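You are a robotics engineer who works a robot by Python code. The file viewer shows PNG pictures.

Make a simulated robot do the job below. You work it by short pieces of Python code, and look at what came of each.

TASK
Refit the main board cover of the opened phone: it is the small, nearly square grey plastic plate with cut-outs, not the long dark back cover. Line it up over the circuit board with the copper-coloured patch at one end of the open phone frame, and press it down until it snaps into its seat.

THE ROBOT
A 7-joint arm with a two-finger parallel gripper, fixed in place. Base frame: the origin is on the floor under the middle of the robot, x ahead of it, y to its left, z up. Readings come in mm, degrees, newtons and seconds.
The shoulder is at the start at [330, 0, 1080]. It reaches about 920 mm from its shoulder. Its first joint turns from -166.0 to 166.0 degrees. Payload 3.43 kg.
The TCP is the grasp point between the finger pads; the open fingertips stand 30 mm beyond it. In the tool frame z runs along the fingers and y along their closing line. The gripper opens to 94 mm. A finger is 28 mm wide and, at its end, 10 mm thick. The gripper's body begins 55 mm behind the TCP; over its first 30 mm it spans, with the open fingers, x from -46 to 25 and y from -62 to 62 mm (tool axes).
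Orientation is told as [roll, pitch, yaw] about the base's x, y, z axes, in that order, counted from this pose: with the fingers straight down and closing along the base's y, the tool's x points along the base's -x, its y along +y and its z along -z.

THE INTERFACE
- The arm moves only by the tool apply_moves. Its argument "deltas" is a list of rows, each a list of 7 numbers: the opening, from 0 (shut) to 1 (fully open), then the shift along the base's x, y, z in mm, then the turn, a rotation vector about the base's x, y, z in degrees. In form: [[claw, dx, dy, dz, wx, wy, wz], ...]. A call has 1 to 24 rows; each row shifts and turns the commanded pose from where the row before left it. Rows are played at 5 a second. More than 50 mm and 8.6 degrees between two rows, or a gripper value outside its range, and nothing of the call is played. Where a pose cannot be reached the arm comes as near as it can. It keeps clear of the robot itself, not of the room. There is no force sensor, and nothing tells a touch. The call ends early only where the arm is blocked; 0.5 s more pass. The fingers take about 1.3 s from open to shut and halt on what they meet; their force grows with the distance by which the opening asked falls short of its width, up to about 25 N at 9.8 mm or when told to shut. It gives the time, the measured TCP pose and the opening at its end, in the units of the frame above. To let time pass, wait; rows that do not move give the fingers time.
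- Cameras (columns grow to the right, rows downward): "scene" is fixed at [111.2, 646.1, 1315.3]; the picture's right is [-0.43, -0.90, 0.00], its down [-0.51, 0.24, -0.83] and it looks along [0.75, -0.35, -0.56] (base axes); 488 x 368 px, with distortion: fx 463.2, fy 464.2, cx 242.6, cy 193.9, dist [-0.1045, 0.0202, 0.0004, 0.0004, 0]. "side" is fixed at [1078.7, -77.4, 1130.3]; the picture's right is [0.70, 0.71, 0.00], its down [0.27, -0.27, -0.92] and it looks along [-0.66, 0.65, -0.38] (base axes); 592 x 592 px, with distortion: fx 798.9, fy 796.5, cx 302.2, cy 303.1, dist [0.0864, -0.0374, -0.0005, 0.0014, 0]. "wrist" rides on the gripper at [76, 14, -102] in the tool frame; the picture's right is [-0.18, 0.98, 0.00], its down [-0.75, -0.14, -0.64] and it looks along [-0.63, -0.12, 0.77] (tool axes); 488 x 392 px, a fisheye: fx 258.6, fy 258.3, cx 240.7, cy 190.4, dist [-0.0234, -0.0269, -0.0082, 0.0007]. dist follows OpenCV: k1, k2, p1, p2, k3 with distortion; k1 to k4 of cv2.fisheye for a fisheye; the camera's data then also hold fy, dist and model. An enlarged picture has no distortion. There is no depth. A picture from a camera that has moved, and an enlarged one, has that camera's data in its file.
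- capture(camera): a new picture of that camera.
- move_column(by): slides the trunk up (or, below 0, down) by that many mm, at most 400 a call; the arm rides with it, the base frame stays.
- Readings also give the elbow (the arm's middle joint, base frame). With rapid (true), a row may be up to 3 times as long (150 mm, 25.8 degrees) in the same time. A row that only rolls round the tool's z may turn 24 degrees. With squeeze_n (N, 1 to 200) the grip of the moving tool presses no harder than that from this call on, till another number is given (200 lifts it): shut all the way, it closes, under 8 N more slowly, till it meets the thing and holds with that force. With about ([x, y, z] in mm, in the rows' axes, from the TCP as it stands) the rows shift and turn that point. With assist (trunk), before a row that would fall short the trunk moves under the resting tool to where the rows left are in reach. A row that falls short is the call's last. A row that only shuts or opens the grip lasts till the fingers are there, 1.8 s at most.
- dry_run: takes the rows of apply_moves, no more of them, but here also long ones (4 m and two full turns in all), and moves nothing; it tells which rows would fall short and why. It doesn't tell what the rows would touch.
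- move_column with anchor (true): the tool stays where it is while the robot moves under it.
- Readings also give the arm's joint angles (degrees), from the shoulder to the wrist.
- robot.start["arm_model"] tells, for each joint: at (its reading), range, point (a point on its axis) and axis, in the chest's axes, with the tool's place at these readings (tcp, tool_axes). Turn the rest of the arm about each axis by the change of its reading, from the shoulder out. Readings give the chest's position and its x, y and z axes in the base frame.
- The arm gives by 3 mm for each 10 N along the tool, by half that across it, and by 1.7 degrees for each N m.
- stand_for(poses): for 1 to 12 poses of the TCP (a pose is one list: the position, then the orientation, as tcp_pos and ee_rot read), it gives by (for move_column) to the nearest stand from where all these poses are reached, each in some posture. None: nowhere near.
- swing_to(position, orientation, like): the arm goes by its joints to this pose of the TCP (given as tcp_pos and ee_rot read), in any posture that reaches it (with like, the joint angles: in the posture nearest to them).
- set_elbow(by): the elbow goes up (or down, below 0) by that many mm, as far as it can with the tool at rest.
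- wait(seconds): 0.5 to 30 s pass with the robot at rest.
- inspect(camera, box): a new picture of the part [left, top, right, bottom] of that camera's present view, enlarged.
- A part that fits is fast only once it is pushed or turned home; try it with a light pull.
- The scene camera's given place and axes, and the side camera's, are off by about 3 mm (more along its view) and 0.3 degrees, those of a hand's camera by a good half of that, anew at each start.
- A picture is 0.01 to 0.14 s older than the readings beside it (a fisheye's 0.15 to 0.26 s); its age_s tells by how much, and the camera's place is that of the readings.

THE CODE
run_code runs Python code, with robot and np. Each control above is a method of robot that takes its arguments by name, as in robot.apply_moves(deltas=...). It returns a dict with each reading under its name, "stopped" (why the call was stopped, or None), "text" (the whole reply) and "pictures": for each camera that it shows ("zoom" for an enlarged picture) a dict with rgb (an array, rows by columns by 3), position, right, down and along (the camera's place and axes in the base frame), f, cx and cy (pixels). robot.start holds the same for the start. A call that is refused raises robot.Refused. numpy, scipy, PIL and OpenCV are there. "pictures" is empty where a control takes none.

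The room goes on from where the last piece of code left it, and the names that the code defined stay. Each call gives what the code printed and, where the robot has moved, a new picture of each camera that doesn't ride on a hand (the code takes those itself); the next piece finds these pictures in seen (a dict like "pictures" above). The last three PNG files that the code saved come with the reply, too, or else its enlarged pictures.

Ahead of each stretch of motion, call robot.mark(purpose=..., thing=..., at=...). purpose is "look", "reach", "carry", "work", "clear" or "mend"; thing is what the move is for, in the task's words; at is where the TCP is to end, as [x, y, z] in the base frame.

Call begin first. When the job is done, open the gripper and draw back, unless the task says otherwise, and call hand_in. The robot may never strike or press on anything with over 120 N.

Request:
begin()

```text
The code runs in /workdir/runs/start0.
t: 0.0
tcp_pos: [465.3, 287.8, 1038.0]
ee_rot: [-0.1, 0.0, 0.0]
gripper_width: 94.0
joint angles: [-119.8, 89.4, 60.7, 120.9, -105.6, -115.2, -4.4]
elbow: [172.0, 339.2, 1095.0]
trunk travel left (down, up): [-275.0, 335.0]
chest position: [329.0, 0.8, 1079.2]
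chest axes: [[1.0, 0.0, -0.0001], [0.0, 1.0, -0.0001], [0.0001, 0.0001, 1.0]]
at 0 s; pictures: scene, side
```

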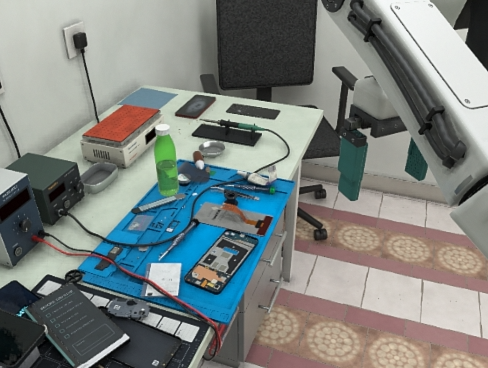

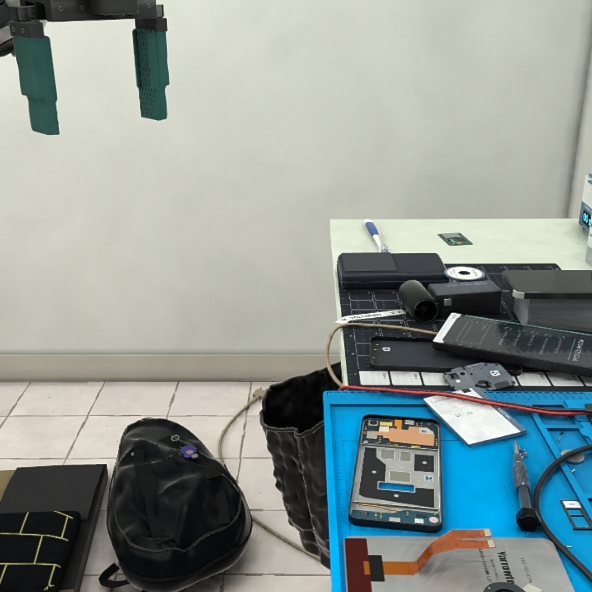

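```python
from PIL import Image
print(robot.start.keys())
print(robot.start['arm_model'])
for k,v in robot.start['pictures'].items():
    print(k,{a:b for a,b in v.items() if a!='rgb'})
Z={}
def zoom(cam,box,name):
    r=robot.inspect(camera=cam,box=box)
    p=r['pictures']['zoom']
    Z[name]=p
    Image.fromarray(p['rgb']).save(name+'.png')
    print(name,p['rgb'].shape,{a:b for a,b in p.items() if a!='rgb'})
    return p
zoom('side',[430,335,530,435],'s_cover')
zoom('side',[335,405,465,535],'s_phone')
zoom('scene',[90,275,170,340],'c_cover')
```

```text
dict_keys(['stopped', 'text', 't', 'tcp_pos', 'ee_rot', 'gripper_width', 'joint angles', 'elbow', 'trunk travel left (down, up)', 'chest position', 'chest axes', 'pictures', 'arm_model'])
{'at': [-119.82, 89.44, 60.69, 120.89, -105.56, -115.16, -4.4], 'range': [[-164.0, 164.0], [-66.0, 124.0], [-147.0, 147.0], [2.0, 147.0], [-164.0, 164.0], [-115.0, 115.0], [-172.0, 172.0]], 'point': [[-0.1, -0.2, 100.2], [-0.1, -0.2, 0.2], [-55.4, 96.4, -0.8], [-156.2, 338.1, 15.0], [-62.7, 367.1, 68.9], [134.2, 287.1, 164.0], [134.2, 287.1, 94.0]], 'axis': [[0.0001, 0.0001, -1.0], [0.8676, 0.4972, 0.0001], [-0.4972, 0.8676, -0.0097], [0.4291, 0.2362, -0.8718], [0.9024, -0.0699, 0.4252], [-0.0771, -0.997, -0.0003], [0.0, 0.0003, -1.0]], 'slides': [False, False, False, False, False, False, False], 'tcp': [134.2, 287.1, -41.0], 'tool_axes': [[-1.0, 0.0003, 0.0], [0.0003, 1.0, 0.0003], [0.0, 0.0003, -1.0]]}
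scene {'position': array([ 111.2,  646.1, 1315.3]), 'right': array([-0.4264, -0.9045,  0.    ]), 'down': array([-0.5111,  0.2409, -0.8251]), 'along': array([ 0.7463, -0.3518, -0.565 ]), 'f': 463.2, 'cx': 242.6, 'cy': 193.9, 'fy': 464.2, 'dist': array([-0.1045,  0.0202,  0.0004,  0.0004,  0.    ]), 'model': 'radial', 'age_s': 0.087}
wrist {'position': array([ 387.3,  301.4, 1140.7]), 'right': array([1.848e-01, 9.828e-01, 1.000e-04]), 'down': array([ 0.7537, -0.1418,  0.6418]), 'along': array([ 0.6307, -0.1185, -0.7669]), 'f': 258.6, 'cx': 240.7, 'cy': 190.4, 'fy': 258.3, 'dist': array([-0.0234, -0.0269, -0.0082,  0.0007]), 'model': 'fisheye', 'age_s': 0.238}
side {'position': array([1078.7,  -77.4, 1130.3]), 'right': array([0.7018, 0.7123, 0.    ]), 'down': array([ 0.2725, -0.2685, -0.9239]), 'along': array([-0.6582,  0.6484, -0.3826]), 'f': 798.9, 'cx': 302.2, 'cy': 303.1, 'fy': 796.5, 'dist': array([ 0.0864, -0.0374, -0.0005,  0.0014,  0.    ]), 'model': 'radial', 'age_s': 0.089}
s_cover (592, 592, 3) {'position': array([1078.7,  -77.4, 1130.3]), 'right': array([0.7018, 0.7123, 0.    ]), 'down': array([ 0.2725, -0.2685, -0.9239]), 'along': array([-0.6582,  0.6484, -0.3826]), 'f': 4733.0, 'cx': -750.1, 'cy': -188.5, 'age_s': 0.089}
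s_phone (592, 592, 3) {'position': array([1078.7,  -77.4, 1130.3]), 'right': array([0.7018, 0.7123, 0.    ]), 'down': array([ 0.2725, -0.2685, -0.9239]), 'along': array([-0.6582,  0.6484, -0.3826]), 'f': 3654.2, 'cx': -148.6, 'cy': -465.3, 'age_s': 0.089}
c_cover (372, 488, 3) {'position': array([ 111.2,  646.1, 1315.3]), 'right': array([-0.4264, -0.9045,  0.    ]), 'down': array([-0.5111,  0.2409, -0.8251]), 'along': array([ 0.7463, -0.3518, -0.565 ]), 'f': 2554.5, 'cx': 875.7, 'cy': -449.2, 'age_s': 0.087}
at 0 s; pictures: s_cover.png, s_phone.png, c_cover.png
```

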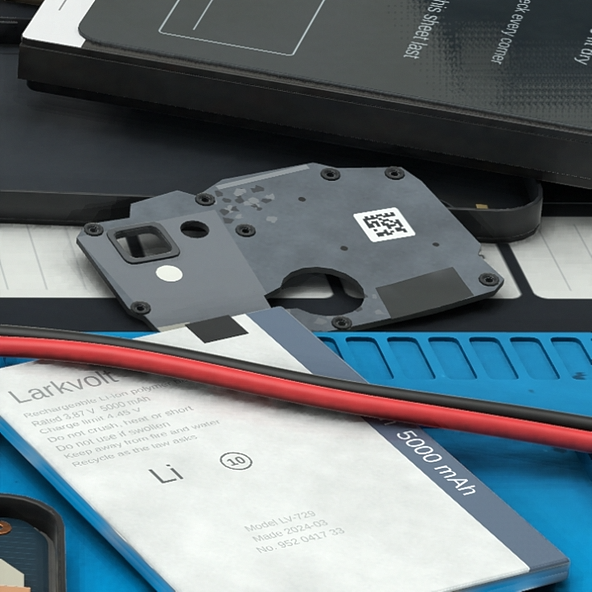

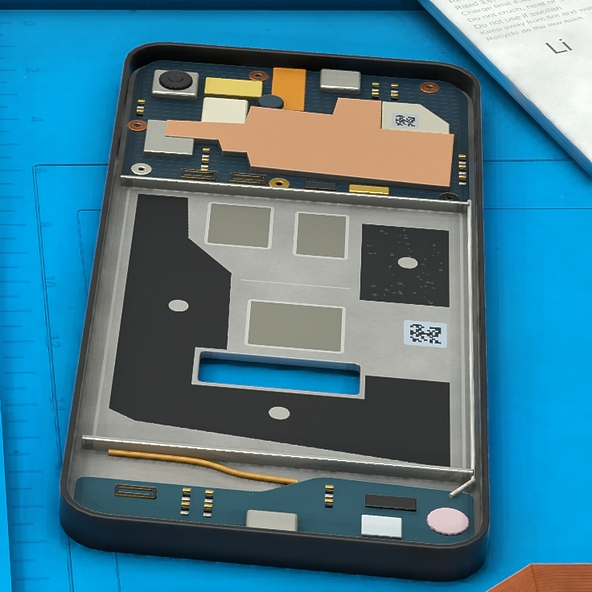

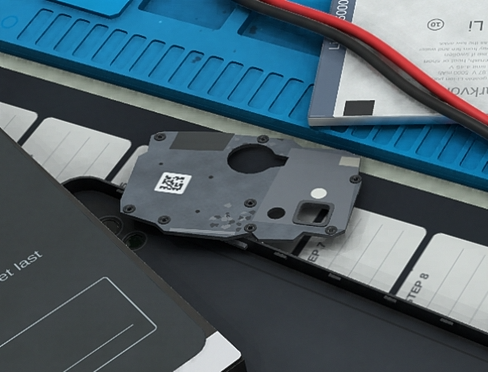

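```python
zoom('scene',[180,220,265,300],'c_phone')
zoom('scene',[40,240,220,368],'c_area')
p=robot.capture(camera='wrist')['pictures']['wrist']; Z['w0']=p
Image.fromarray(p['rgb']).resize((976,784),Image.LANCZOS).save('w0.png')
```

```text
c_phone (372, 488, 3) {'position': array([ 111.2,  646.1, 1315.3]), 'right': array([-0.4264, -0.9045,  0.    ]), 'down': array([-0.5111,  0.2409, -0.8251]), 'along': array([ 0.7463, -0.3518, -0.565 ]), 'f': 2139.4, 'cx': 337.5, 'cy': -120.3, 'age_s': 0.087}
c_area (372, 488, 3) {'position': array([ 111.2,  646.1, 1315.3]), 'right': array([-0.4264, -0.9045,  0.    ]), 'down': array([-0.5111,  0.2409, -0.8251]), 'along': array([ 0.7463, -0.3518, -0.565 ]), 'f': 1206.4, 'cx': 546.7, 'cy': -108.1, 'age_s': 0.087}
at 0 s; pictures: c_phone.png, c_area.png, w0.png
```

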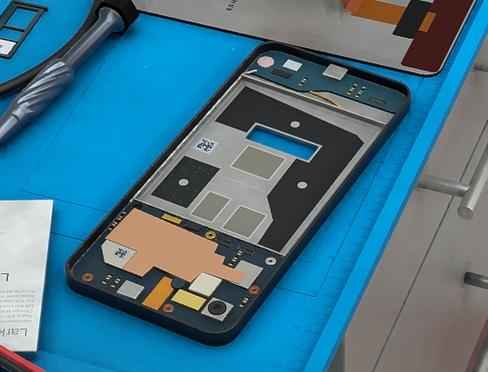

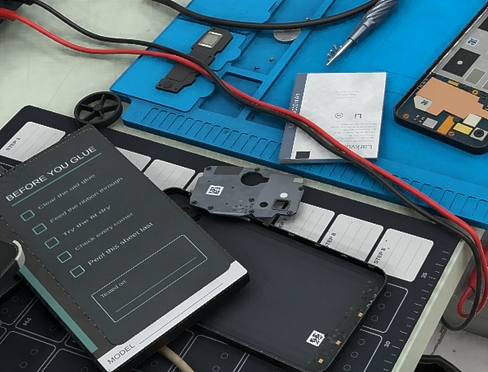

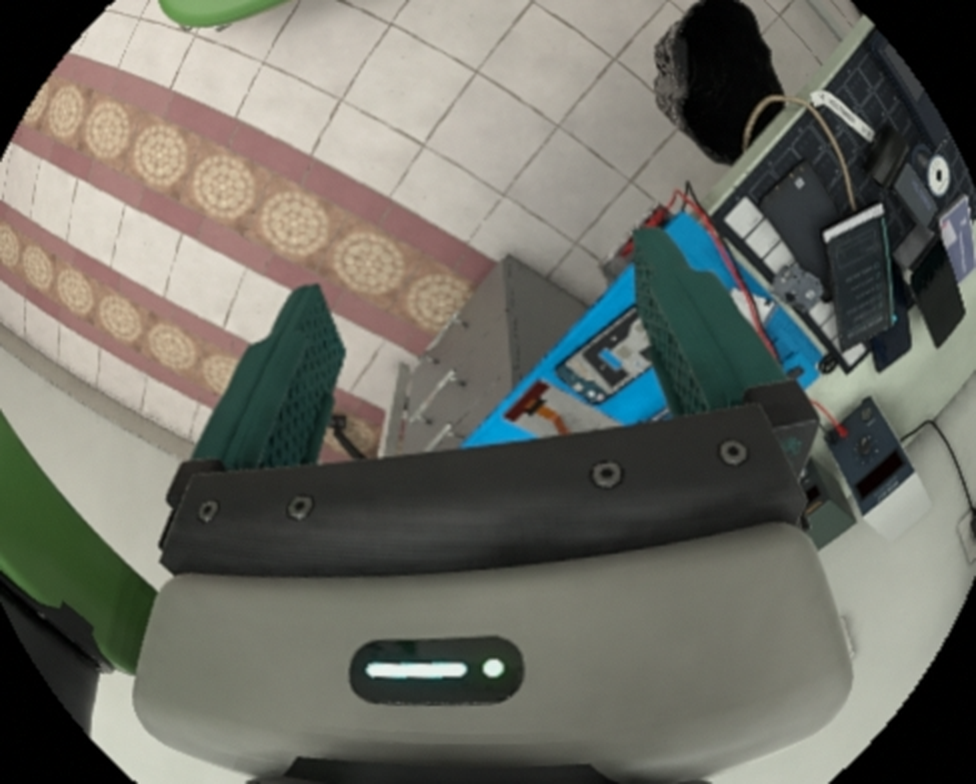

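```python
import cv2
np.set_printoptions(precision=2,suppress=True,linewidth=150)
def ray(p,uv):
    u,v=uv
    if 'dist' in p and p.get('model')=='fisheye':
        K=np.array([[p['f'],0,p['cx']],[0,p['fy'],p['cy']],[0,0,1]])
        x,y=cv2.fisheye.undistortPoints(np.array([[[u,v]]],float),K,np.array(p['dist']))[0,0]
    elif 'dist' in p:
        K=np.array([[p['f'],0,p['cx']],[0,p['fy'],p['cy']],[0,0,1]])
        x,y=cv2.undistortPoints(np.array([[[u,v]]],float),K,np.array(p['dist']))[0,0]
    else:
        x,y=(u-p['cx'])/p['f'],(v-p['cy'])/p['f']
    d=x*np.array(p['right'])+y*np.array(p['down'])+np.array(p['along'])
    return np.array(p['position'],float),d/np.linalg.norm(d)
def tri(obs):
    A=np.zeros((3,3));b=np.zeros(3);R=[]
    for p,uv in obs:
        o,d=ray(p,uv);M=np.eye(3)-np.outer(d,d);A+=M;b+=M@o;R.append((o,M))
    X=np.linalg.solve(A,b)
    return X,[float(np.linalg.norm(M@(X-o))) for o,M in R]
def onz(p,uv,z):
    o,d=ray(p,uv);return o+d*(z-o[2])/d[2]
def proj(p,X):
    X=np.atleast_2d(X)-np.array(p['position'])
    c=np.stack([X@p['right'],X@p['down'],X@p['along']],1)
    if 'dist' in p:
        K=np.array([[p['f'],0,p['cx']],[0,p['fy'],p['cy']],[0,0,1]])
        if p['model']=='fisheye':
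            return cv2.fisheye.projectPoints(c[:,None,:],np.zeros(3),np.zeros(3),K,np.array(p['dist']))[0][:,0]
        return cv2.projectPoints(c,np.zeros(3),np.zeros(3),K,np.array(p['dist']))[0][:,0]
    return np.stack([c[:,0]/c[:,2]*p['f']+p['cx'],c[:,1]/c[:,2]*p['f']+p['cy']],1)
cov={'A':((93,230),(331,230)),'B':((205,199),(250,228)),'C':((245,231),(251,203)),'D':((330,174),(164,219)),'E':((394,173),(128,209)),'F':((489,279),(160,137)),'G':((342,323),(263,139)),'H':((141,307),(354,179)),'dot':((169,273),(318,194)),'QR':((384,224),(170,183)),'hole':((195,229),(276,213))}
CP={}
for k,(a,b) in cov.items():
    X,e=tri([(Z['s_cover'],a),(Z['c_cover'],b)]);CP[k]=X;print(k,X,np.round(e,2))
ph={'lens':((176,78),(217,308)),'o1':((258,75),(168,309)),'o2':((429,88),(87,277)),'o3':((137,125),(241,296)),'w':((141,169),(270,261)),'y':((279,183),(211,235)),'k':((450,197),(136,203)),'QR':((405,120),(119,254)),'d1':((178,305),(302,185)),'d2':((407,262),(183,182)),'d3':((279,412),(295,124)),'pink':((447,520),(265,61))}
PP={}
for k,(a,b) in ph.items():
    X,e=tri([(Z['s_phone'],a),(Z['c_phone'],b)]);PP[k]=X;print(k,X,np.round(e,2))
zoom('side',[350,405,450,465],'s_board')
zoom('scene',[180,250,240,300],'c_board')
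```

```text
A [636.86 574.95 727.33] [0.05 0.05]
B [646.12 596.51 729.25] [0.08 0.08]
C [656.91 593.81 727.59] [0.11 0.11]
D [658.49 618.59 731.06] [0.03 0.03]
E [666.69 627.34 731.13] [0.01 0.01]
F [696.51 612.54 725.66] [0.22 0.22]
G [684.66 583.92 723.08] [0.14 0.14]
H [656.48 562.94 723.53] [0.09 0.09]
dot [654.05 574.57 725.08] [0.02 0.02]
QR [673.91 613.68 728.25] [0.21 0.21]
hole [649.98 588.04 727.56] [0.08 0.08]
lens [648.72 442.78 727.7 ] [0.04 0.04]
o1 [657.97 458.94 725.62] [0.1 0.1]
o2 [686.81 480.81 725.59] [0.21 0.21]
o3 [652.13 429.54 724.08] [2.1 2.1]
w [664.8  413.7  725.48] [0.31 0.31]
y [687.94 429.14 725.64] [0.01 0.01]
k [716.23 449.25 726.43] [0.52 0.52]
QR [692.14 465.62 726.66] [0.31 0.31]
d1 [700.22 384.06 724.06] [0.25 0.25]
d2 [722.28 427.03 724.19] [0.23 0.23]
d3 [735.57 371.27 724.1 ] [0.19 0.19]
pink [777.38 366.52 725.44] [0.34 0.34]
s_board (592, 592, 3) {'position': array([1078.7,  -77.4, 1130.3]), 'right': array([0.7 , 0.71, 0.  ]), 'down': array([ 0.27, -0.27, -0.92]), 'along': array([-0.66,  0.65, -0.38]), 'f': 4752.6, 'cx': -283.1, 'cy': -487.9, 'age_s': 0.089}
c_board (372, 488, 3) {'position': array([ 111.2,  646.1, 1315.3]), 'right': array([-0.43, -0.9 ,  0.  ]), 'down': array([-0.51,  0.24, -0.83]), 'along': array([ 0.75, -0.35, -0.56]), 'f': 3412.0, 'cx': 485.8, 'cy': -413.3, 'age_s': 0.087}
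at 0 s; pictures: s_board.png, c_board.png
```

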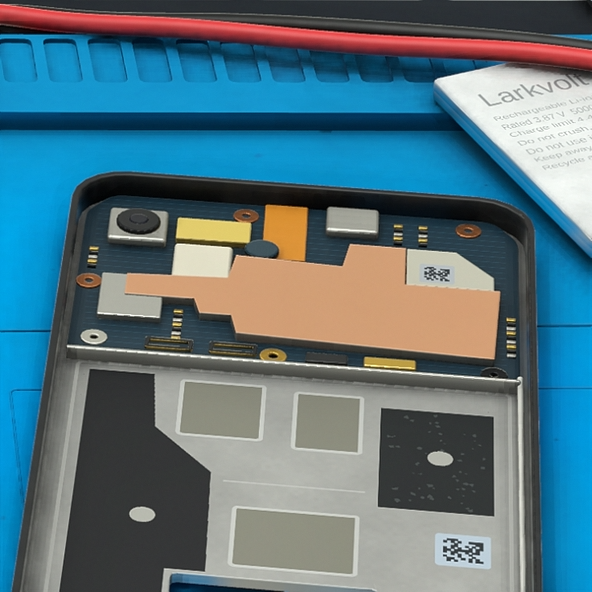

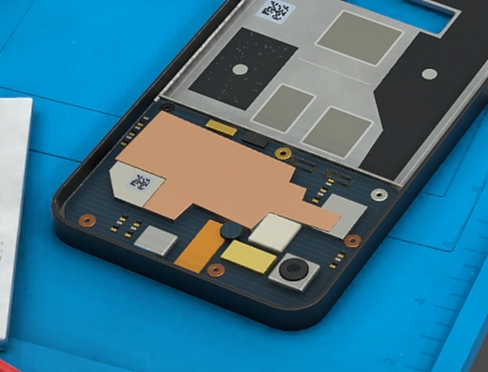

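```python
P=np.array([CP[k] for k in 'ABCDEFGH']);c=P.mean(0)
U,S,Vt=np.linalg.svd(P-c);n=Vt[2]*np.sign(Vt[2][2]);print(c,n,(P-c)@n,np.degrees(np.arccos(n[2])))
print([(k,round((CP[k]-c)@n,2)) for k in ['dot','QR','hole']])
ex=CP['F']-CP['H'];ex-=n*(ex@n);ex/=np.linalg.norm(ex);ey=np.cross(n,ex)
print(ex,ey)
for k in CP: print(k,np.array([(CP[k]-c)@ex,(CP[k]-c)@ey,(CP[k]-c)@n]))
def rect(p,c,ex,ey,w=90,h=70,s=10,grid=True):
    xs=(np.arange(int(w*s))-w*s/2)/s; ys=-(np.arange(int(h*s))-h*s/2)/s
    XX,YY=np.meshgrid(xs,ys)
    W=c+XX[...,None]*ex+YY[...,None]*ey
    uv=proj(p,W.reshape(-1,3)).reshape(XX.shape+(2,)).astype(np.float32)
    im=cv2.remap(p['rgb'],uv[...,0],uv[...,1],cv2.INTER_CUBIC)
    if grid:
        o=im.copy()
        for x in range(-int(w/2)//10*10,int(w/2)+1,10):
            cv2.line(o,(int(x*s+w*s/2),0),(int(x*s+w*s/2),int(h*s)),(255,255,0) if x else (255,0,0),1)
        for y in range(-int(h/2)//10*10,int(h/2)+1,10):
            cv2.line(o,(0,int(-y*s+h*s/2)),(int(w*s),int(-y*s+h*s/2)),(255,255,0) if y else (255,0,0),1)
        im=cv2.addWeighted(o,0.35,im,0.65,0)
    return im
a=rect(Z['s_cover'],c-n*0.7,ex,ey);b=rect(Z['c_cover'],c-n*0.7,ex,ey)
Image.fromarray(np.vstack([a,b])).save('r_cover.png')
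cc,cn,cex,cey=c,n,ex,ey
# phone
pex=PP['k']-PP['w'];pex[2]=0;pex/=np.linalg.norm(pex);pey=np.cross([0,0,1],pex)
pc=np.array([680,450,725.6])
print(pex,pey)
a=rect(Z['s_board'],pc,pex,pey);b=rect(Z['c_board'],pc,pex,pey)
Image.fromarray(np.vstack([a,b])).save('r_board.png')
for k in PP: print(k,np.array([(PP[k]-pc)@pex,(PP[k]-pc)@pey,PP[k][2]]))
```

```text
[662.84 596.32 727.33] [ 0.11 -0.14  0.98] [-0.04 -0.03 -0.07  0.14 -0.04 -0.02 -0.    0.08] 10.223642100876141
[('dot', np.float64(-0.26)), ('QR', np.float64(-0.2)), ('hole', np.float64(-0.11))]
[0.63 0.78 0.03] [-0.77  0.61  0.17]
A [-32.93   6.88  -0.04]
B [-10.29  13.32  -0.03]
C [-5.67  3.07 -0.07]
D [14.71 17.67  0.14]
E [26.66 16.73 -0.04]
F [ 33.69 -16.26  -0.02]
G [  3.91 -25.16  -0.  ]
H [-30.08 -16.26   0.08]
dot [-22.52  -6.98  -0.26]
QR [20.48  2.29 -0.2 ]
hole [-14.5    4.85  -0.11]
[0.82 0.57 0.  ] [-0.57  0.82  0.  ]
lens [-29.84  11.84 727.7 ]
o1 [-13.04  19.88 725.62]
o2 [ 23.12  21.48 725.59]
o3 [-34.56  -0.99 724.08]
w [-33.14 -21.22 725.48]
y [ -5.33 -21.67 725.64]
k [ 29.38 -21.22 726.43]
QR [ 18.86   5.95 726.66]
d1 [-20.86 -65.74 724.06]
d2 [ 21.72 -42.93 724.19]
d3 [  0.95 -96.37 724.1 ]
pink [  32.65 -124.04  725.44]
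at 0 s; pictures: r_cover.png, r_board.png
```

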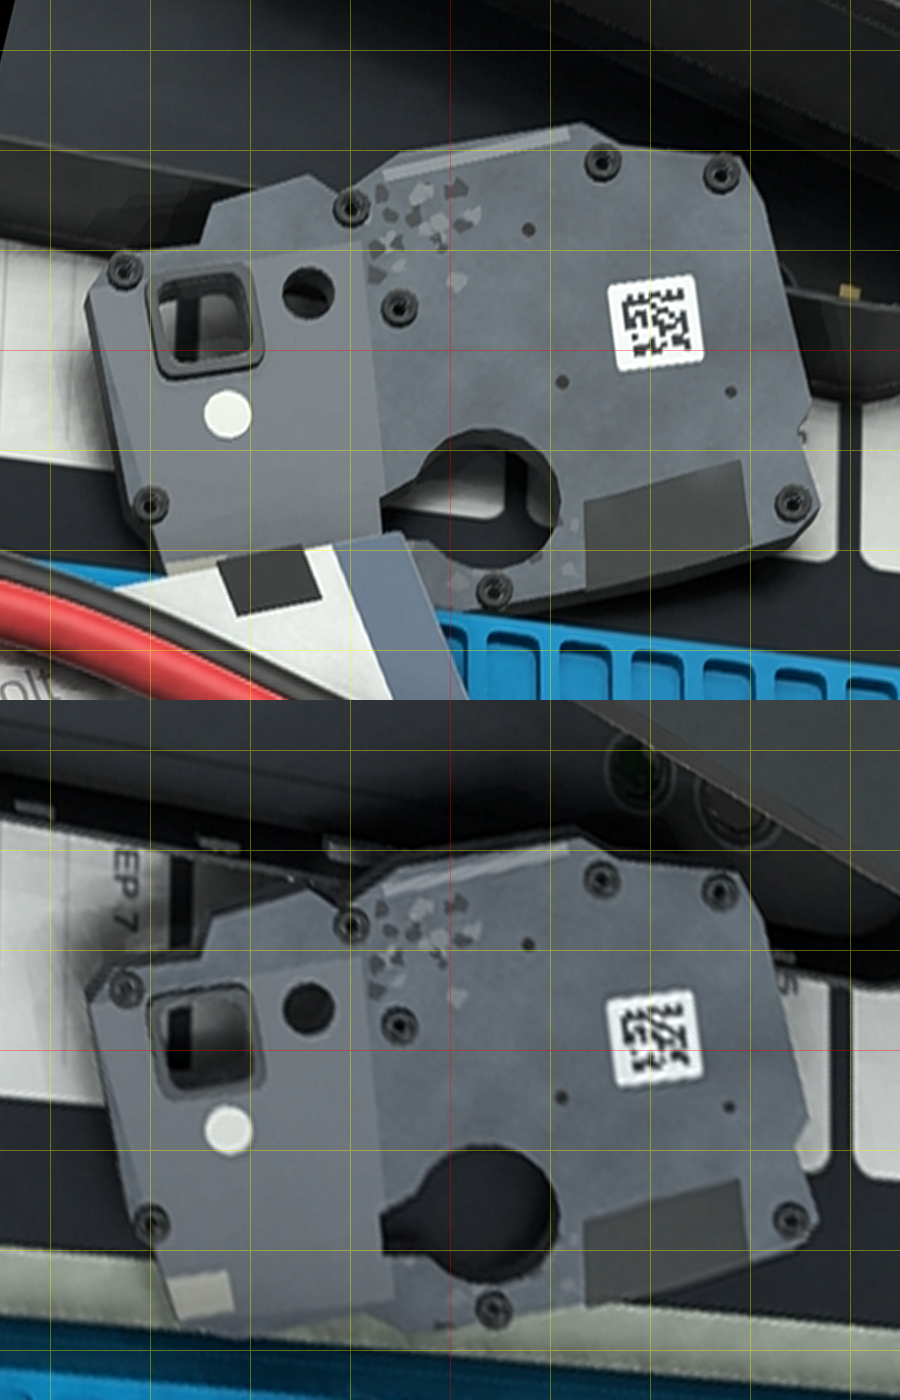

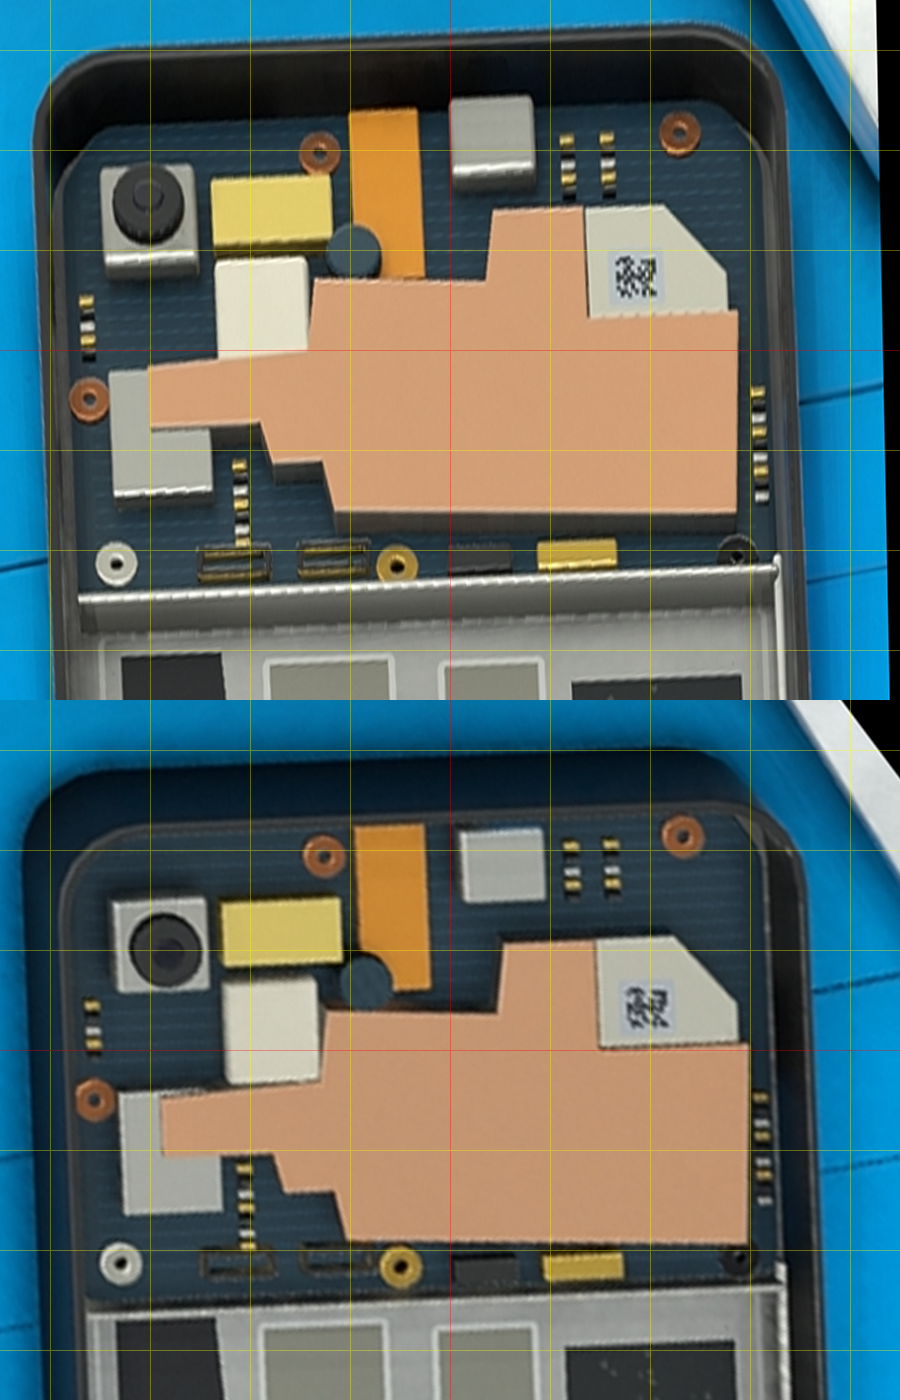

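```python
zoom('side',[400,310,560,440],'s_area')
zoom('scene',[95,280,160,335],'c_cover2')
zoom('scene',[70,265,190,355],'c_area2')
th=np.radians(12)
cx_=np.cos(th)*cex+np.sin(th)*cey; cy_=np.cross(cn,cx_)
print(cx_,cy_)
hx=cx_.copy();hx[2]=0;hx/=np.linalg.norm(hx);hy=np.cross([0,0,1],hx)
c0=np.array([cc[0],cc[1],719.])
a=rect(Z['s_area'],c0,hx,hy,w=150,h=110,s=6);b=rect(Z['c_area2'],c0,hx,hy,w=150,h=110,s=6)
Image.fromarray(np.vstack([a,b])).save('r_area.png')
```

```text
s_area (592, 592, 3) {'position': array([1078.7,  -77.4, 1130.3]), 'right': array([0.7 , 0.71, 0.  ]), 'down': array([ 0.27, -0.27, -0.92]), 'along': array([-0.66,  0.65, -0.38]), 'f': 2994.4, 'cx': -365.1, 'cy': 26.5, 'age_s': 0.089}
c_cover2 (372, 488, 3) {'position': array([ 111.2,  646.1, 1315.3]), 'right': array([-0.43, -0.9 ,  0.  ]), 'down': array([-0.51,  0.24, -0.83]), 'along': array([ 0.75, -0.35, -0.56]), 'f': 3018.3, 'cx': 1005.9, 'cy': -563.9, 'age_s': 0.087}
c_area2 (372, 488, 3) {'position': array([ 111.2,  646.1, 1315.3]), 'right': array([-0.43, -0.9 ,  0.  ]), 'down': array([-0.51,  0.24, -0.83]), 'along': array([ 0.75, -0.35, -0.56]), 'f': 1814.2, 'cx': 694.9, 'cy': -276.9, 'age_s': 0.087}
[0.45 0.89 0.07] [-0.88  0.44  0.16]
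at 0 s; pictures: c_cover2.png, c_area2.png, r_area.png
```

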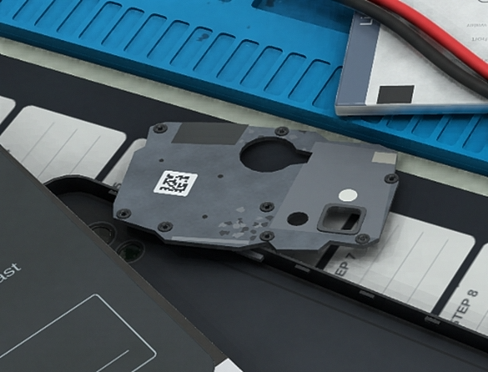

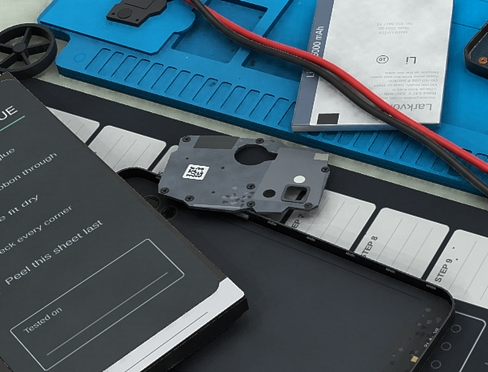

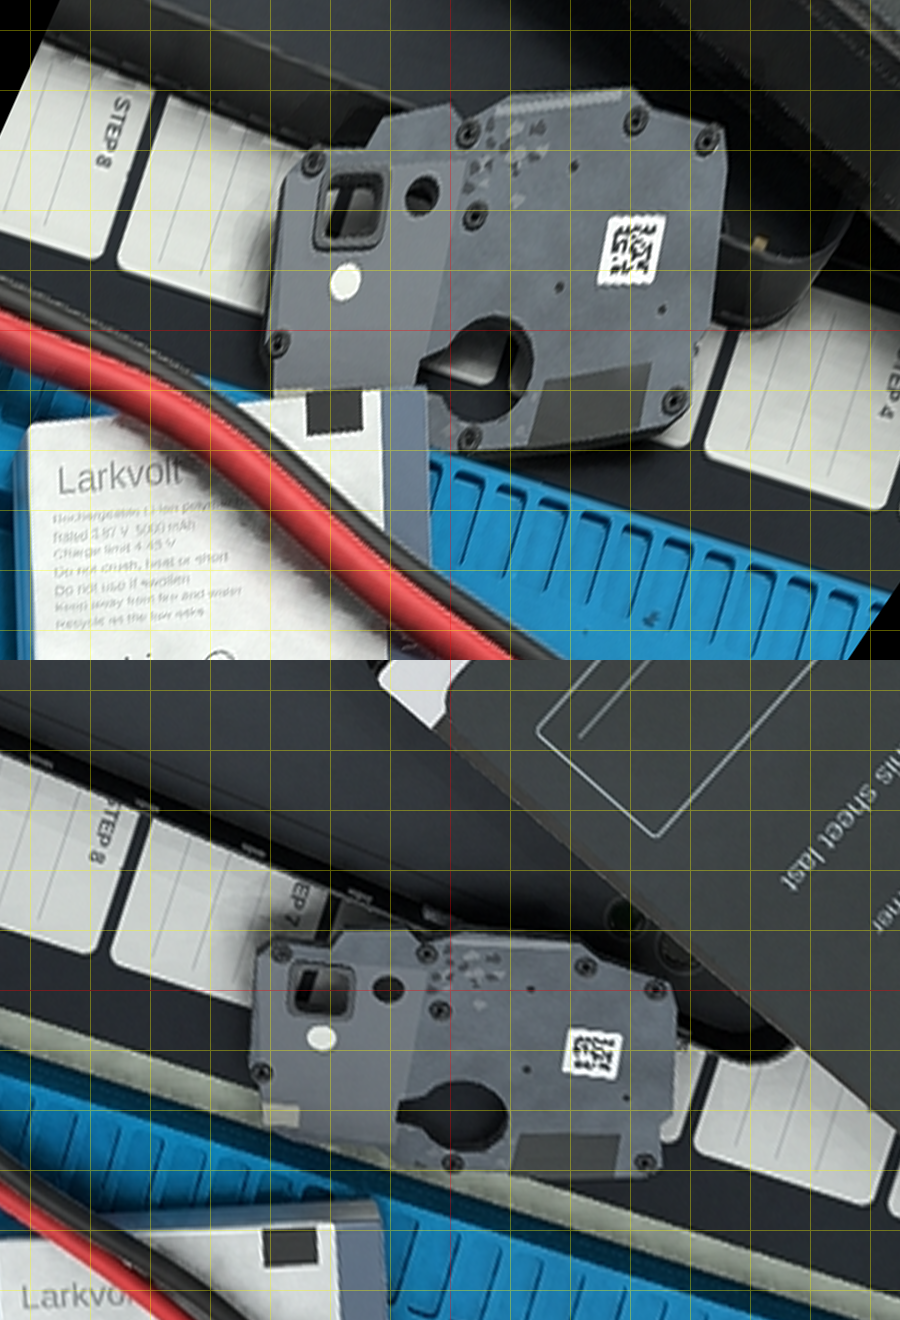

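```python
from scipy.spatial.transform import Rotation as Rot
R0=np.diag([-1.,1,-1])
def Rof(e): return Rot.from_euler('xyz',e,degrees=True).as_matrix()@R0
def eof(R): return Rot.from_matrix(R@R0.T).as_euler('xyz',degrees=True)
ST={'p':np.array(robot.start['tcp_pos'],float),'R':Rof(robot.start['ee_rot']),'g':1.0}
def plan(ways,v=40.,w=7.,ease=True,st=None,nmin=1):
    # ways: list of (pos,R,g); smooth spline through them
    from scipy.interpolate import CubicSpline
    st=st or ST
    Ps=[st['p']]+[np.array(a[0],float) for a in ways]
    Rs=[st['R']]+[a[1] for a in ways]; Gs=[st['g']]+[a[2] for a in ways]
    rv=[Rot.from_matrix(R@Rs[0].T).as_rotvec(degrees=True) for R in Rs]
    T=[0]
    for i in range(1,len(Ps)):
        T.append(T[-1]+max(np.linalg.norm(Ps[i]-Ps[i-1])/v,np.linalg.norm(rv[i]-rv[i-1])/w,1e-3))
    from scipy.interpolate import PchipInterpolator as PI
    f=PI(T,np.hstack([Ps,rv,np.array(Gs)[:,None]]))
    N=max(nmin,int(np.ceil(T[-1]*(1.3 if ease else 1))))
    s=np.arange(1,N+1)/N
    if ease: s=0.5*s+0.5*(3*s**2-2*s**3)
    rows=[];p=Ps[0];R=Rs[0]
    for x in f(s*T[-1]):
        Rn=Rot.from_rotvec(x[3:6],degrees=True).as_matrix()@Rs[0]
        rows.append([float(np.clip(x[6],0,1))]+list(map(float,x[:3]-p))+list(map(float,Rot.from_matrix(Rn@R.T).as_rotvec(degrees=True))))
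        p=x[:3];R=Rn
    return rows
def play(rows,**kw):
    r=robot.apply_moves(deltas=rows,**kw)
    for x in rows:
        ST['p']=ST['p']+np.array(x[1:4]);ST['R']=Rot.from_rotvec(x[4:7],degrees=True).as_matrix()@ST['R'];ST['g']=x[0]
    ST['r']=r
    print('stopped',r['stopped'],'| cmd',ST['p'],eof(ST['R']),'| meas',r['tcp_pos'],r['ee_rot'],'w',r['gripper_width'],'q',r['joint angles'])
    return r
for nm,a,b in [('slabcorner',None,None)]: pass
print(robot.stand_for(poses=[[660,595,755,0,0,-27],[680,450,757,0,0,-54],[660,450,840,0,0,-27]]))
rows=plan([([660,455,835],Rof([0,0,-30]),0.9)])
print(len(rows));print(robot.dry_run(deltas=rows)['text'])
print(robot.dry_run(deltas=[[1,195,167,-203,0,0,-30],[1,0,140,-40,0,0,3],[1,0,0,-45,0,0,0],[1,0,0,50,0,0,0],[1,20,-145,0,0,0,-27],[1,0,0,-50,0,0,0]])['text'])
Image.fromarray(Z['s_area']['rgb']).save('s_area.png')
```

```text
{'stopped': None, 'text': 'by: -100.0', 'by': -100.0, 'pictures': {}}
11
every row is in reach
every row is in reach
at 0 s; pictures: scene, side, s_area.png
```

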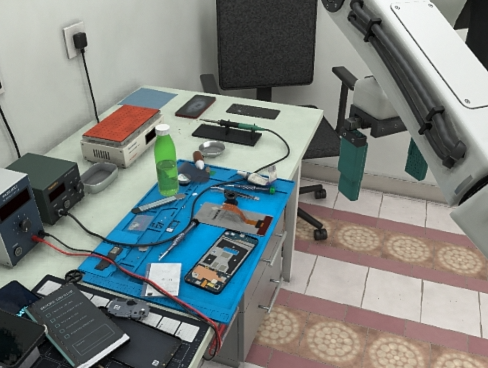

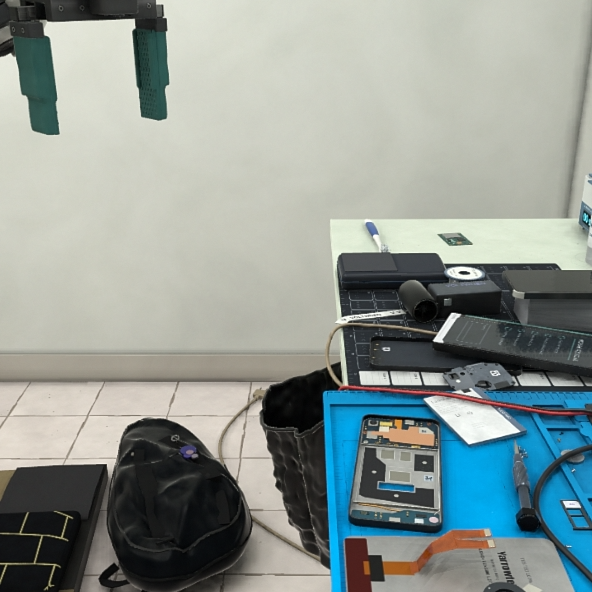

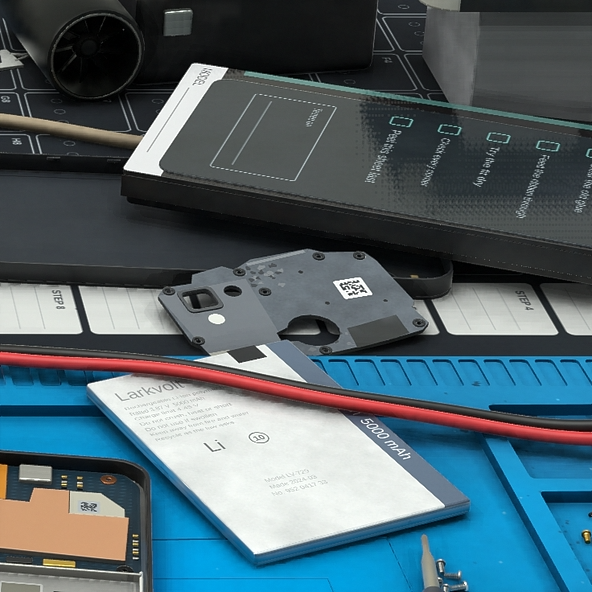

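```python
def loc(X): return np.array([(X-cc)@hx,(X-cc)@hy,X[2]])
for k,a,b in [('rect1',(210,167),(184,277)),('rect2',(302,178),(131,228)),('slabcorner',(124,171),(244,295)),('batt1',(87,384),(440,121)),('batt2',(290,341),(292,124)),('battblack',(248,353),(327,119)),('10',(259,438),(383,59)),('step8',(80,331),(398,264))]:
    X,e=tri([(Z['s_area'],a),(Z['c_area2'],b)]);print(k,X,loc(X),np.round(e,2))
def curve_tri(pa,pts_a,pb,pts_b):
    pb_d=np.vstack([np.linspace(pts_b[i],pts_b[i+1],60) for i in range(len(pts_b)-1)])
    out=[]
    for a in pts_a:
        best=min((tri([(pa,a),(pb,b)]) for b in pb_d),key=lambda t:t[1][0]);out.append(best)
    return out
for X,e in curve_tri(Z['s_area'],[(200,181),(300,197),(400,213),(500,230)],Z['c_area2'],[(244,295),(5,73)]): print('slabedge',X,loc(X),np.round(e,2))
for X,e in curve_tri(Z['s_area'],[(10,353),(100,361),(200,374),(300,394),(400,414)],Z['c_area2'],[(488,188),(420,139),(375,100),(310,66),(250,42),(200,0)]): print('wire',X,loc(X),np.round(e,2))
for k in CP: print(k,loc(CP[k]))
```

```text
rect1 [611.26 629.63 740.38] [  6.18  61.09 740.38] [0.15 0.15]
rect2 [638.72 641.89 743.32] [ 29.6   42.21 743.32] [2.55 2.55]
slabcorner [593.47 610.43 739.51] [-19.01  68.19 739.51] [0.06 0.06]
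batt1 [656.19 511.13 729.58] [-78.88 -32.86 729.58] [0.02 0.02]
batt2 [681.51 569.74 730.13] [-15.18 -28.72 730.13] [0.22 0.22]
battblack [677.57 555.28 730.4 ] [-29.84 -31.8  730.4 ] [0.16 0.16]
10 [704.29 522.09 728.23] [-47.23 -70.7  728.23] [0.12 0.12]
step8 [613.65 552.77 710.44] [-61.17  23.98 710.44] [8.06 8.06]
slabedge [614.9  619.57 740.3 ] [ -1.12  53.27 740.3 ] [0.02 0.02]
slabedge [642.77 631.13 740.58] [ 21.86  33.71 740.58] [0.06 0.06]
slabedge [669.78 642.29 740.65] [ 44.09  14.75 740.65] [0.4 0.4]
slabedge [696.79 653.44 740.99] [ 66.31  -4.23 740.99] [0.09 0.09]
wire [629.03 511.89 728.23] [-90.57  -8.32 728.23] [0.04 0.04]
wire [651.45 523.05 730.18] [-70.43 -23.21 730.18] [0. 0.]
wire [677.12 533.33 732.24] [-49.59 -41.39 732.24] [0.09 0.09]
wire [700.63 546.38 730.37] [-27.27 -56.38 730.37] [0.03 0.03]
wire [723.34 560.16 728.03] [ -4.66 -70.33 728.03] [0.12 0.12]
A [-30.86  13.4  727.33]
B [ -7.45  14.97 729.25]
C [ -4.94   4.14 727.59]
D [ 17.85  14.01 731.06]
E [ 29.37  10.69 731.13]
F [ 29.76 -22.59 725.66]
G [ -1.11 -25.08 723.08]
H [-32.62  -9.53 723.53]
dot [-23.37  -2.08 725.08]
QR [ 20.5   -1.96 728.25]
hole [-13.23   7.67 727.56]
at 0 s; pictures: none, as the robot has not moved
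```

```python
robot.mark(purpose='reach',thing='main board cover',at=[668,458,812])
rows=plan([([668,458,812],Rof([0,0,-32]),0.88)])
r=play(rows)
def wcap(name):
    p=robot.capture(camera='wrist')['pictures']['wrist'];Z[name]=p
    p['tcp']=np.array(ST['r']['tcp_pos']);p['rot']=np.array(ST['r']['ee_rot'])
    Image.fromarray(p['rgb']).resize((976,784),Image.LANCZOS).save(name+'.png');return p
def wzoom(p,X,half,name):
    u,v=proj(p,X)[0]
    hw,hh=half,half*392/488
    q=zoom('wrist',[int(u-hw),int(v-hh),int(u+hw),int(v+hh)],name)
    q['tcp']=p['tcp'];q['rot']=p['rot']
    Image.fromarray(q['rgb']).resize((q['rgb'].shape[1]*2,q['rgb'].shape[0]*2),Image.LANCZOS).save(name+'.png')
    return q
p=wcap('w1')
q=wzoom(p,pc,62,'w1_board')
```

```text
stopped None | cmd [668. 458. 812.] [  0.   0. -32.] | meas [667.4, 458.1, 811.8] [0.1, 0.1, -32.2] w 82.6 q [-92.7, 85.1, 93.0, 72.3, -86.2, -85.6, 52.3]
w1_board (488, 488, 3) {'position': array([611.4, 511.3, 913.9]), 'right': array([0.68, 0.73, 0.  ]), 'down': array([ 0.56, -0.52,  0.64]), 'along': array([ 0.47, -0.44, -0.77]), 'f': 924.1, 'cx': 238.6, 'cy': 487.8, 'age_s': 0.24}
at 3 s; pictures: scene, side, w1.png, w1_board.png
```

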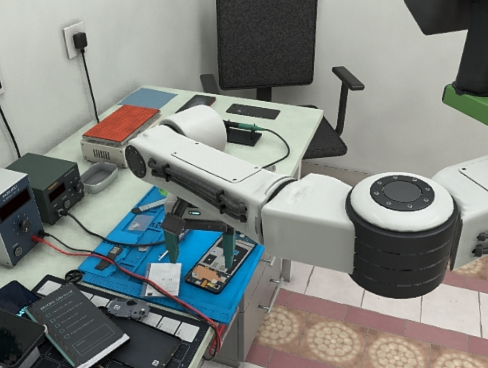

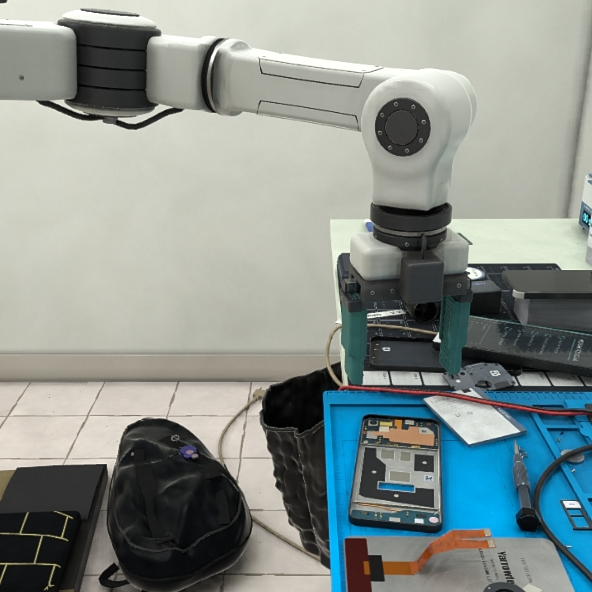

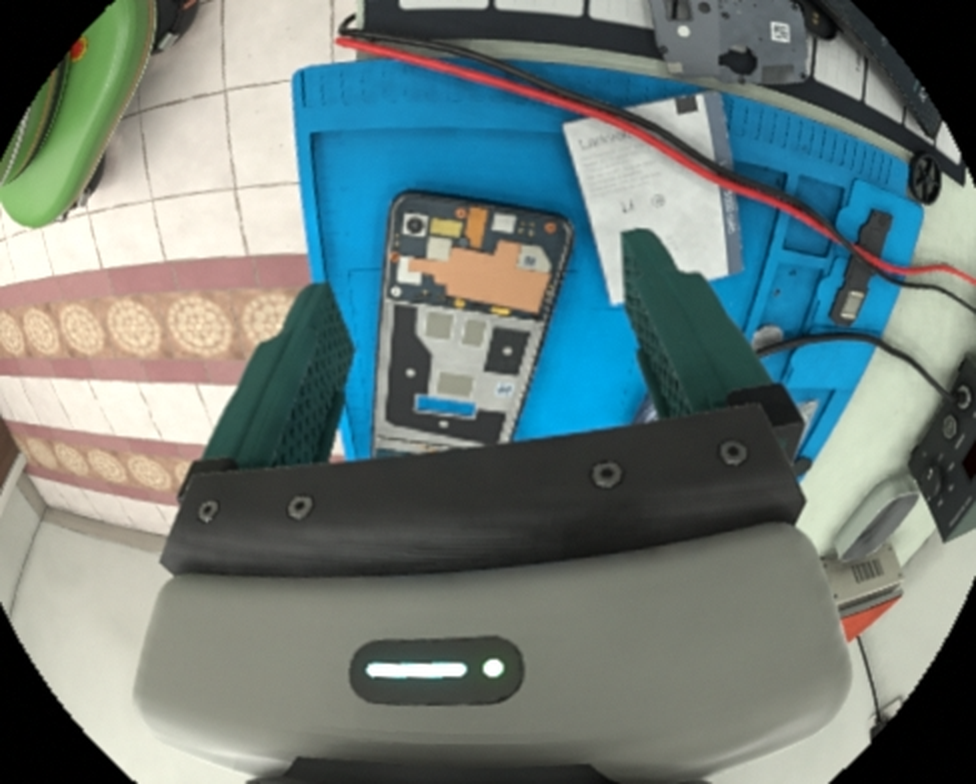

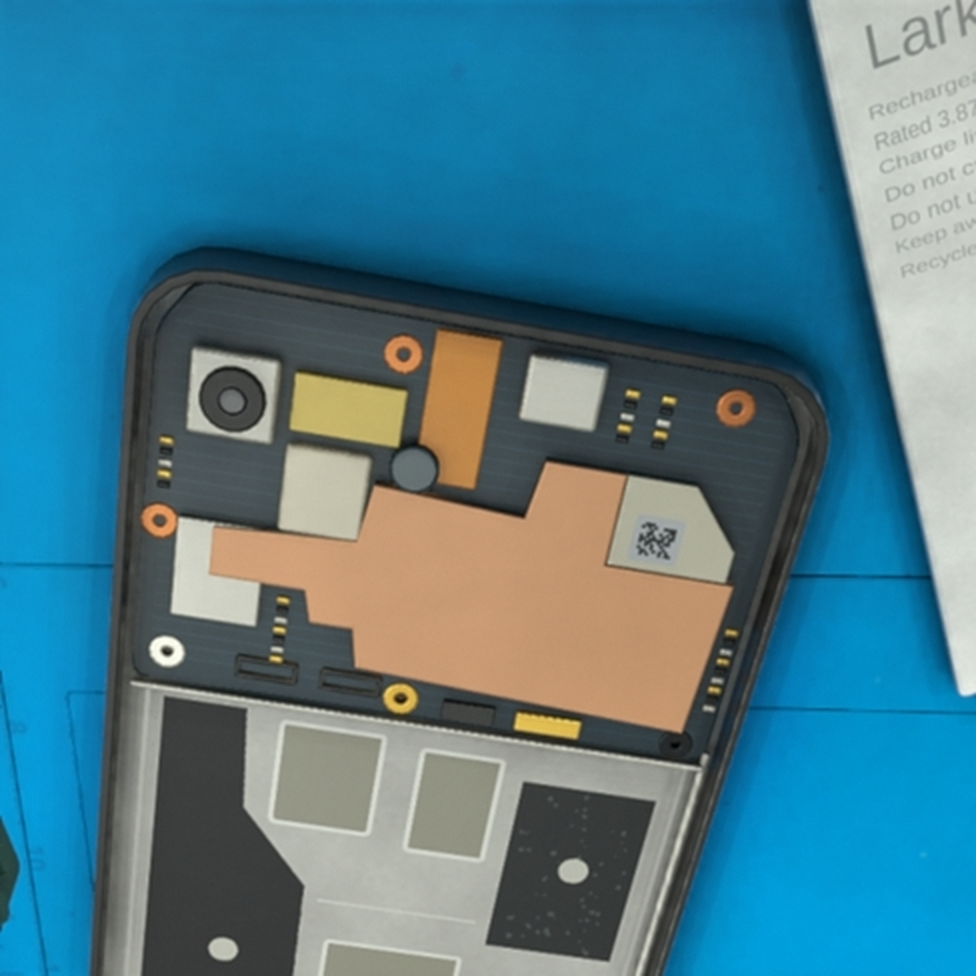

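```python
q=wzoom(Z['w1'],pc+np.array([0,0,0]),52,'w1_board2')
q=zoom('wrist',[320,0,420,70],'w1_cover');q['tcp']=Z['w1']['tcp'];q['rot']=Z['w1']['rot']
Image.fromarray(q['rgb']).resize((976,976),Image.LANCZOS).save('w1_cover.png')
zoom('side',[330,270,480,400],'s_fing')
zoom('scene',[155,215,245,285],'c_fing')
```

```text
w1_board2 (488, 488, 3) {'position': array([611.4, 511.3, 913.9]), 'right': array([0.68, 0.73, 0.  ]), 'down': array([ 0.56, -0.52,  0.64]), 'along': array([ 0.47, -0.44, -0.77]), 'f': 1122.3, 'cx': 237.5, 'cy': 533.9, 'age_s': 0.24}
w1_cover (488, 488, 3) {'position': array([611.4, 511.3, 913.9]), 'right': array([0.68, 0.73, 0.  ]), 'down': array([ 0.56, -0.52,  0.64]), 'along': array([ 0.47, -0.44, -0.77]), 'f': 486.8, 'cx': -169.3, 'cy': 721.6, 'age_s': 0.24}
s_fing (592, 592, 3) {'position': array([1078.7,  -77.4, 1130.3]), 'right': array([0.7 , 0.71, 0.  ]), 'down': array([ 0.27, -0.27, -0.92]), 'along': array([-0.66,  0.65, -0.38]), 'f': 3171.0, 'cx': -110.4, 'cy': 169.2, 'age_s': 0.092}
c_fing (372, 488, 3) {'position': array([ 111.2,  646.1, 1315.3]), 'right': array([-0.43, -0.9 ,  0.  ]), 'down': array([-0.51,  0.24, -0.83]), 'along': array([ 0.75, -0.35, -0.56]), 'f': 2443.2, 'cx': 470.5, 'cy': -110.9, 'age_s': 0.09}
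at 3 s; pictures: w1_cover.png, s_fing.png, c_fing.png
```

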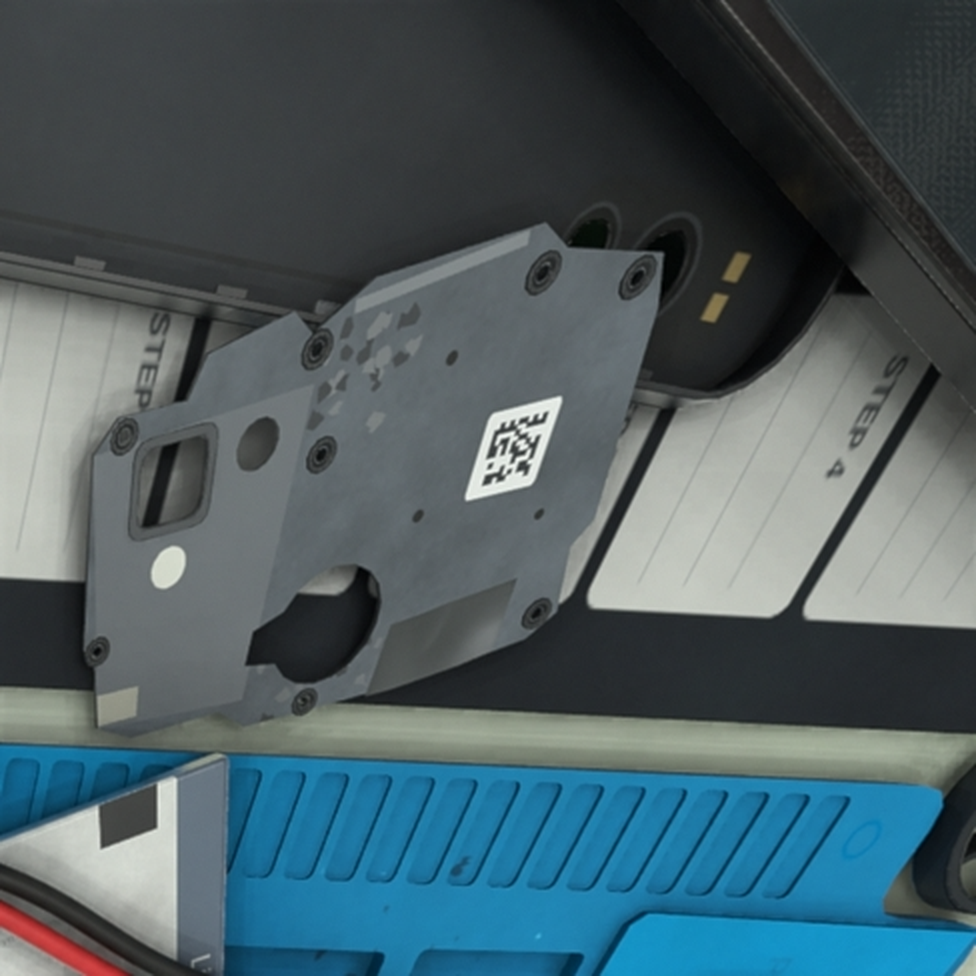

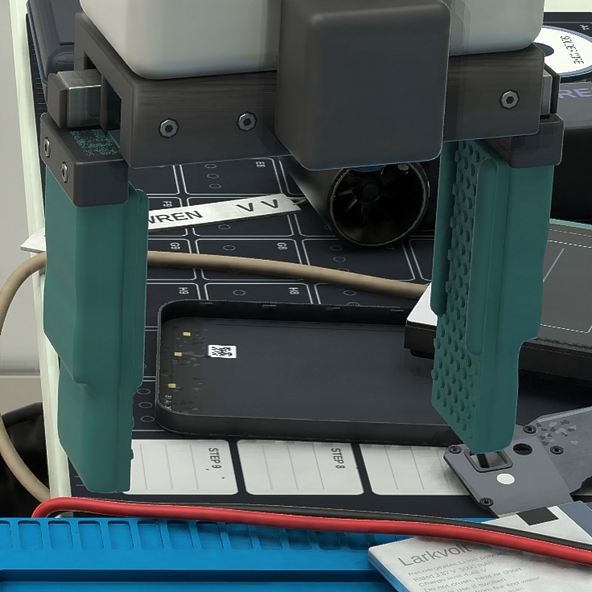

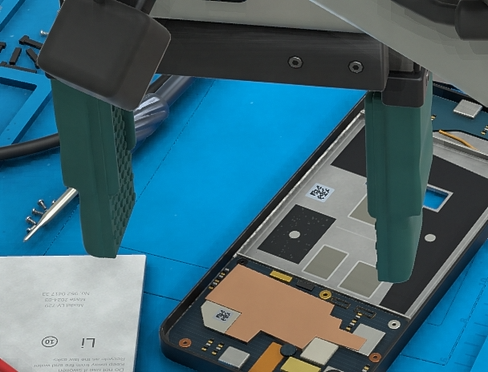

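```python
def fing_lines(tcp,R,w,z0=30,z1=5):
    L=[]
    for s in (-1,1):
        q=[np.array([x,s*y,z0]) for x,y in [(-14,w/2),(14,w/2),(14,w/2+10),(-14,w/2+10)]]
        for i in range(4):
            L.append((tcp+R@q[i],tcp+R@q[(i+1)%4]))
            L.append((tcp+R@q[i],tcp+R@(q[i]+[0,0,z1-z0])))
    return L
def draw(p,L,k=2,col=(255,0,0),im=None):
    if im is None: im=cv2.resize(p['rgb'],None,fx=k,fy=k,interpolation=cv2.INTER_CUBIC)
    for a,b in L:
        uv=(proj(p,np.linspace(a,b,6))+0.5)*k-0.5
        cv2.polylines(im,[np.round(uv*16).astype(np.int32)],False,col,1,cv2.LINE_AA,4)
    return im
r=ST['r'];L=fing_lines(np.array(r['tcp_pos']),Rof(r['ee_rot']),r['gripper_width'])
Image.fromarray(draw(Z['s_fing'],L)[500:]).save('o1.png')
Image.fromarray(draw(Z['c_fing'],L)).save('o2.png')
qa=zoom('wrist',[120,120,200,200],'w1_fl');qb=zoom('wrist',[290,100,370,180],'w1_fr')
Image.fromarray(np.hstack([draw(qa,L,k=1.5),draw(qb,L,k=1.5)])).save('o3.png')
import os
for f in ['o1.png','o2.png','o3.png']: Image.open(f).copy().save(f)
```

```text
w1_fl (488, 488, 3) {'position': array([611.4, 511.3, 913.9]), 'right': array([0.68, 0.73, 0.  ]), 'down': array([ 0.56, -0.52,  0.64]), 'along': array([ 0.47, -0.44, -0.77]), 'f': 1334.7, 'cx': 699.6, 'cy': 421.3, 'age_s': 0.24}
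w1_fr (488, 488, 3) {'position': array([611.4, 511.3, 913.9]), 'right': array([0.68, 0.73, 0.  ]), 'down': array([ 0.56, -0.52,  0.64]), 'along': array([ 0.47, -0.44, -0.77]), 'f': 1252.0, 'cx': -241.8, 'cy': 524.7, 'age_s': 0.24}
at 3 s; pictures: o1.png, o2.png, o3.png
```

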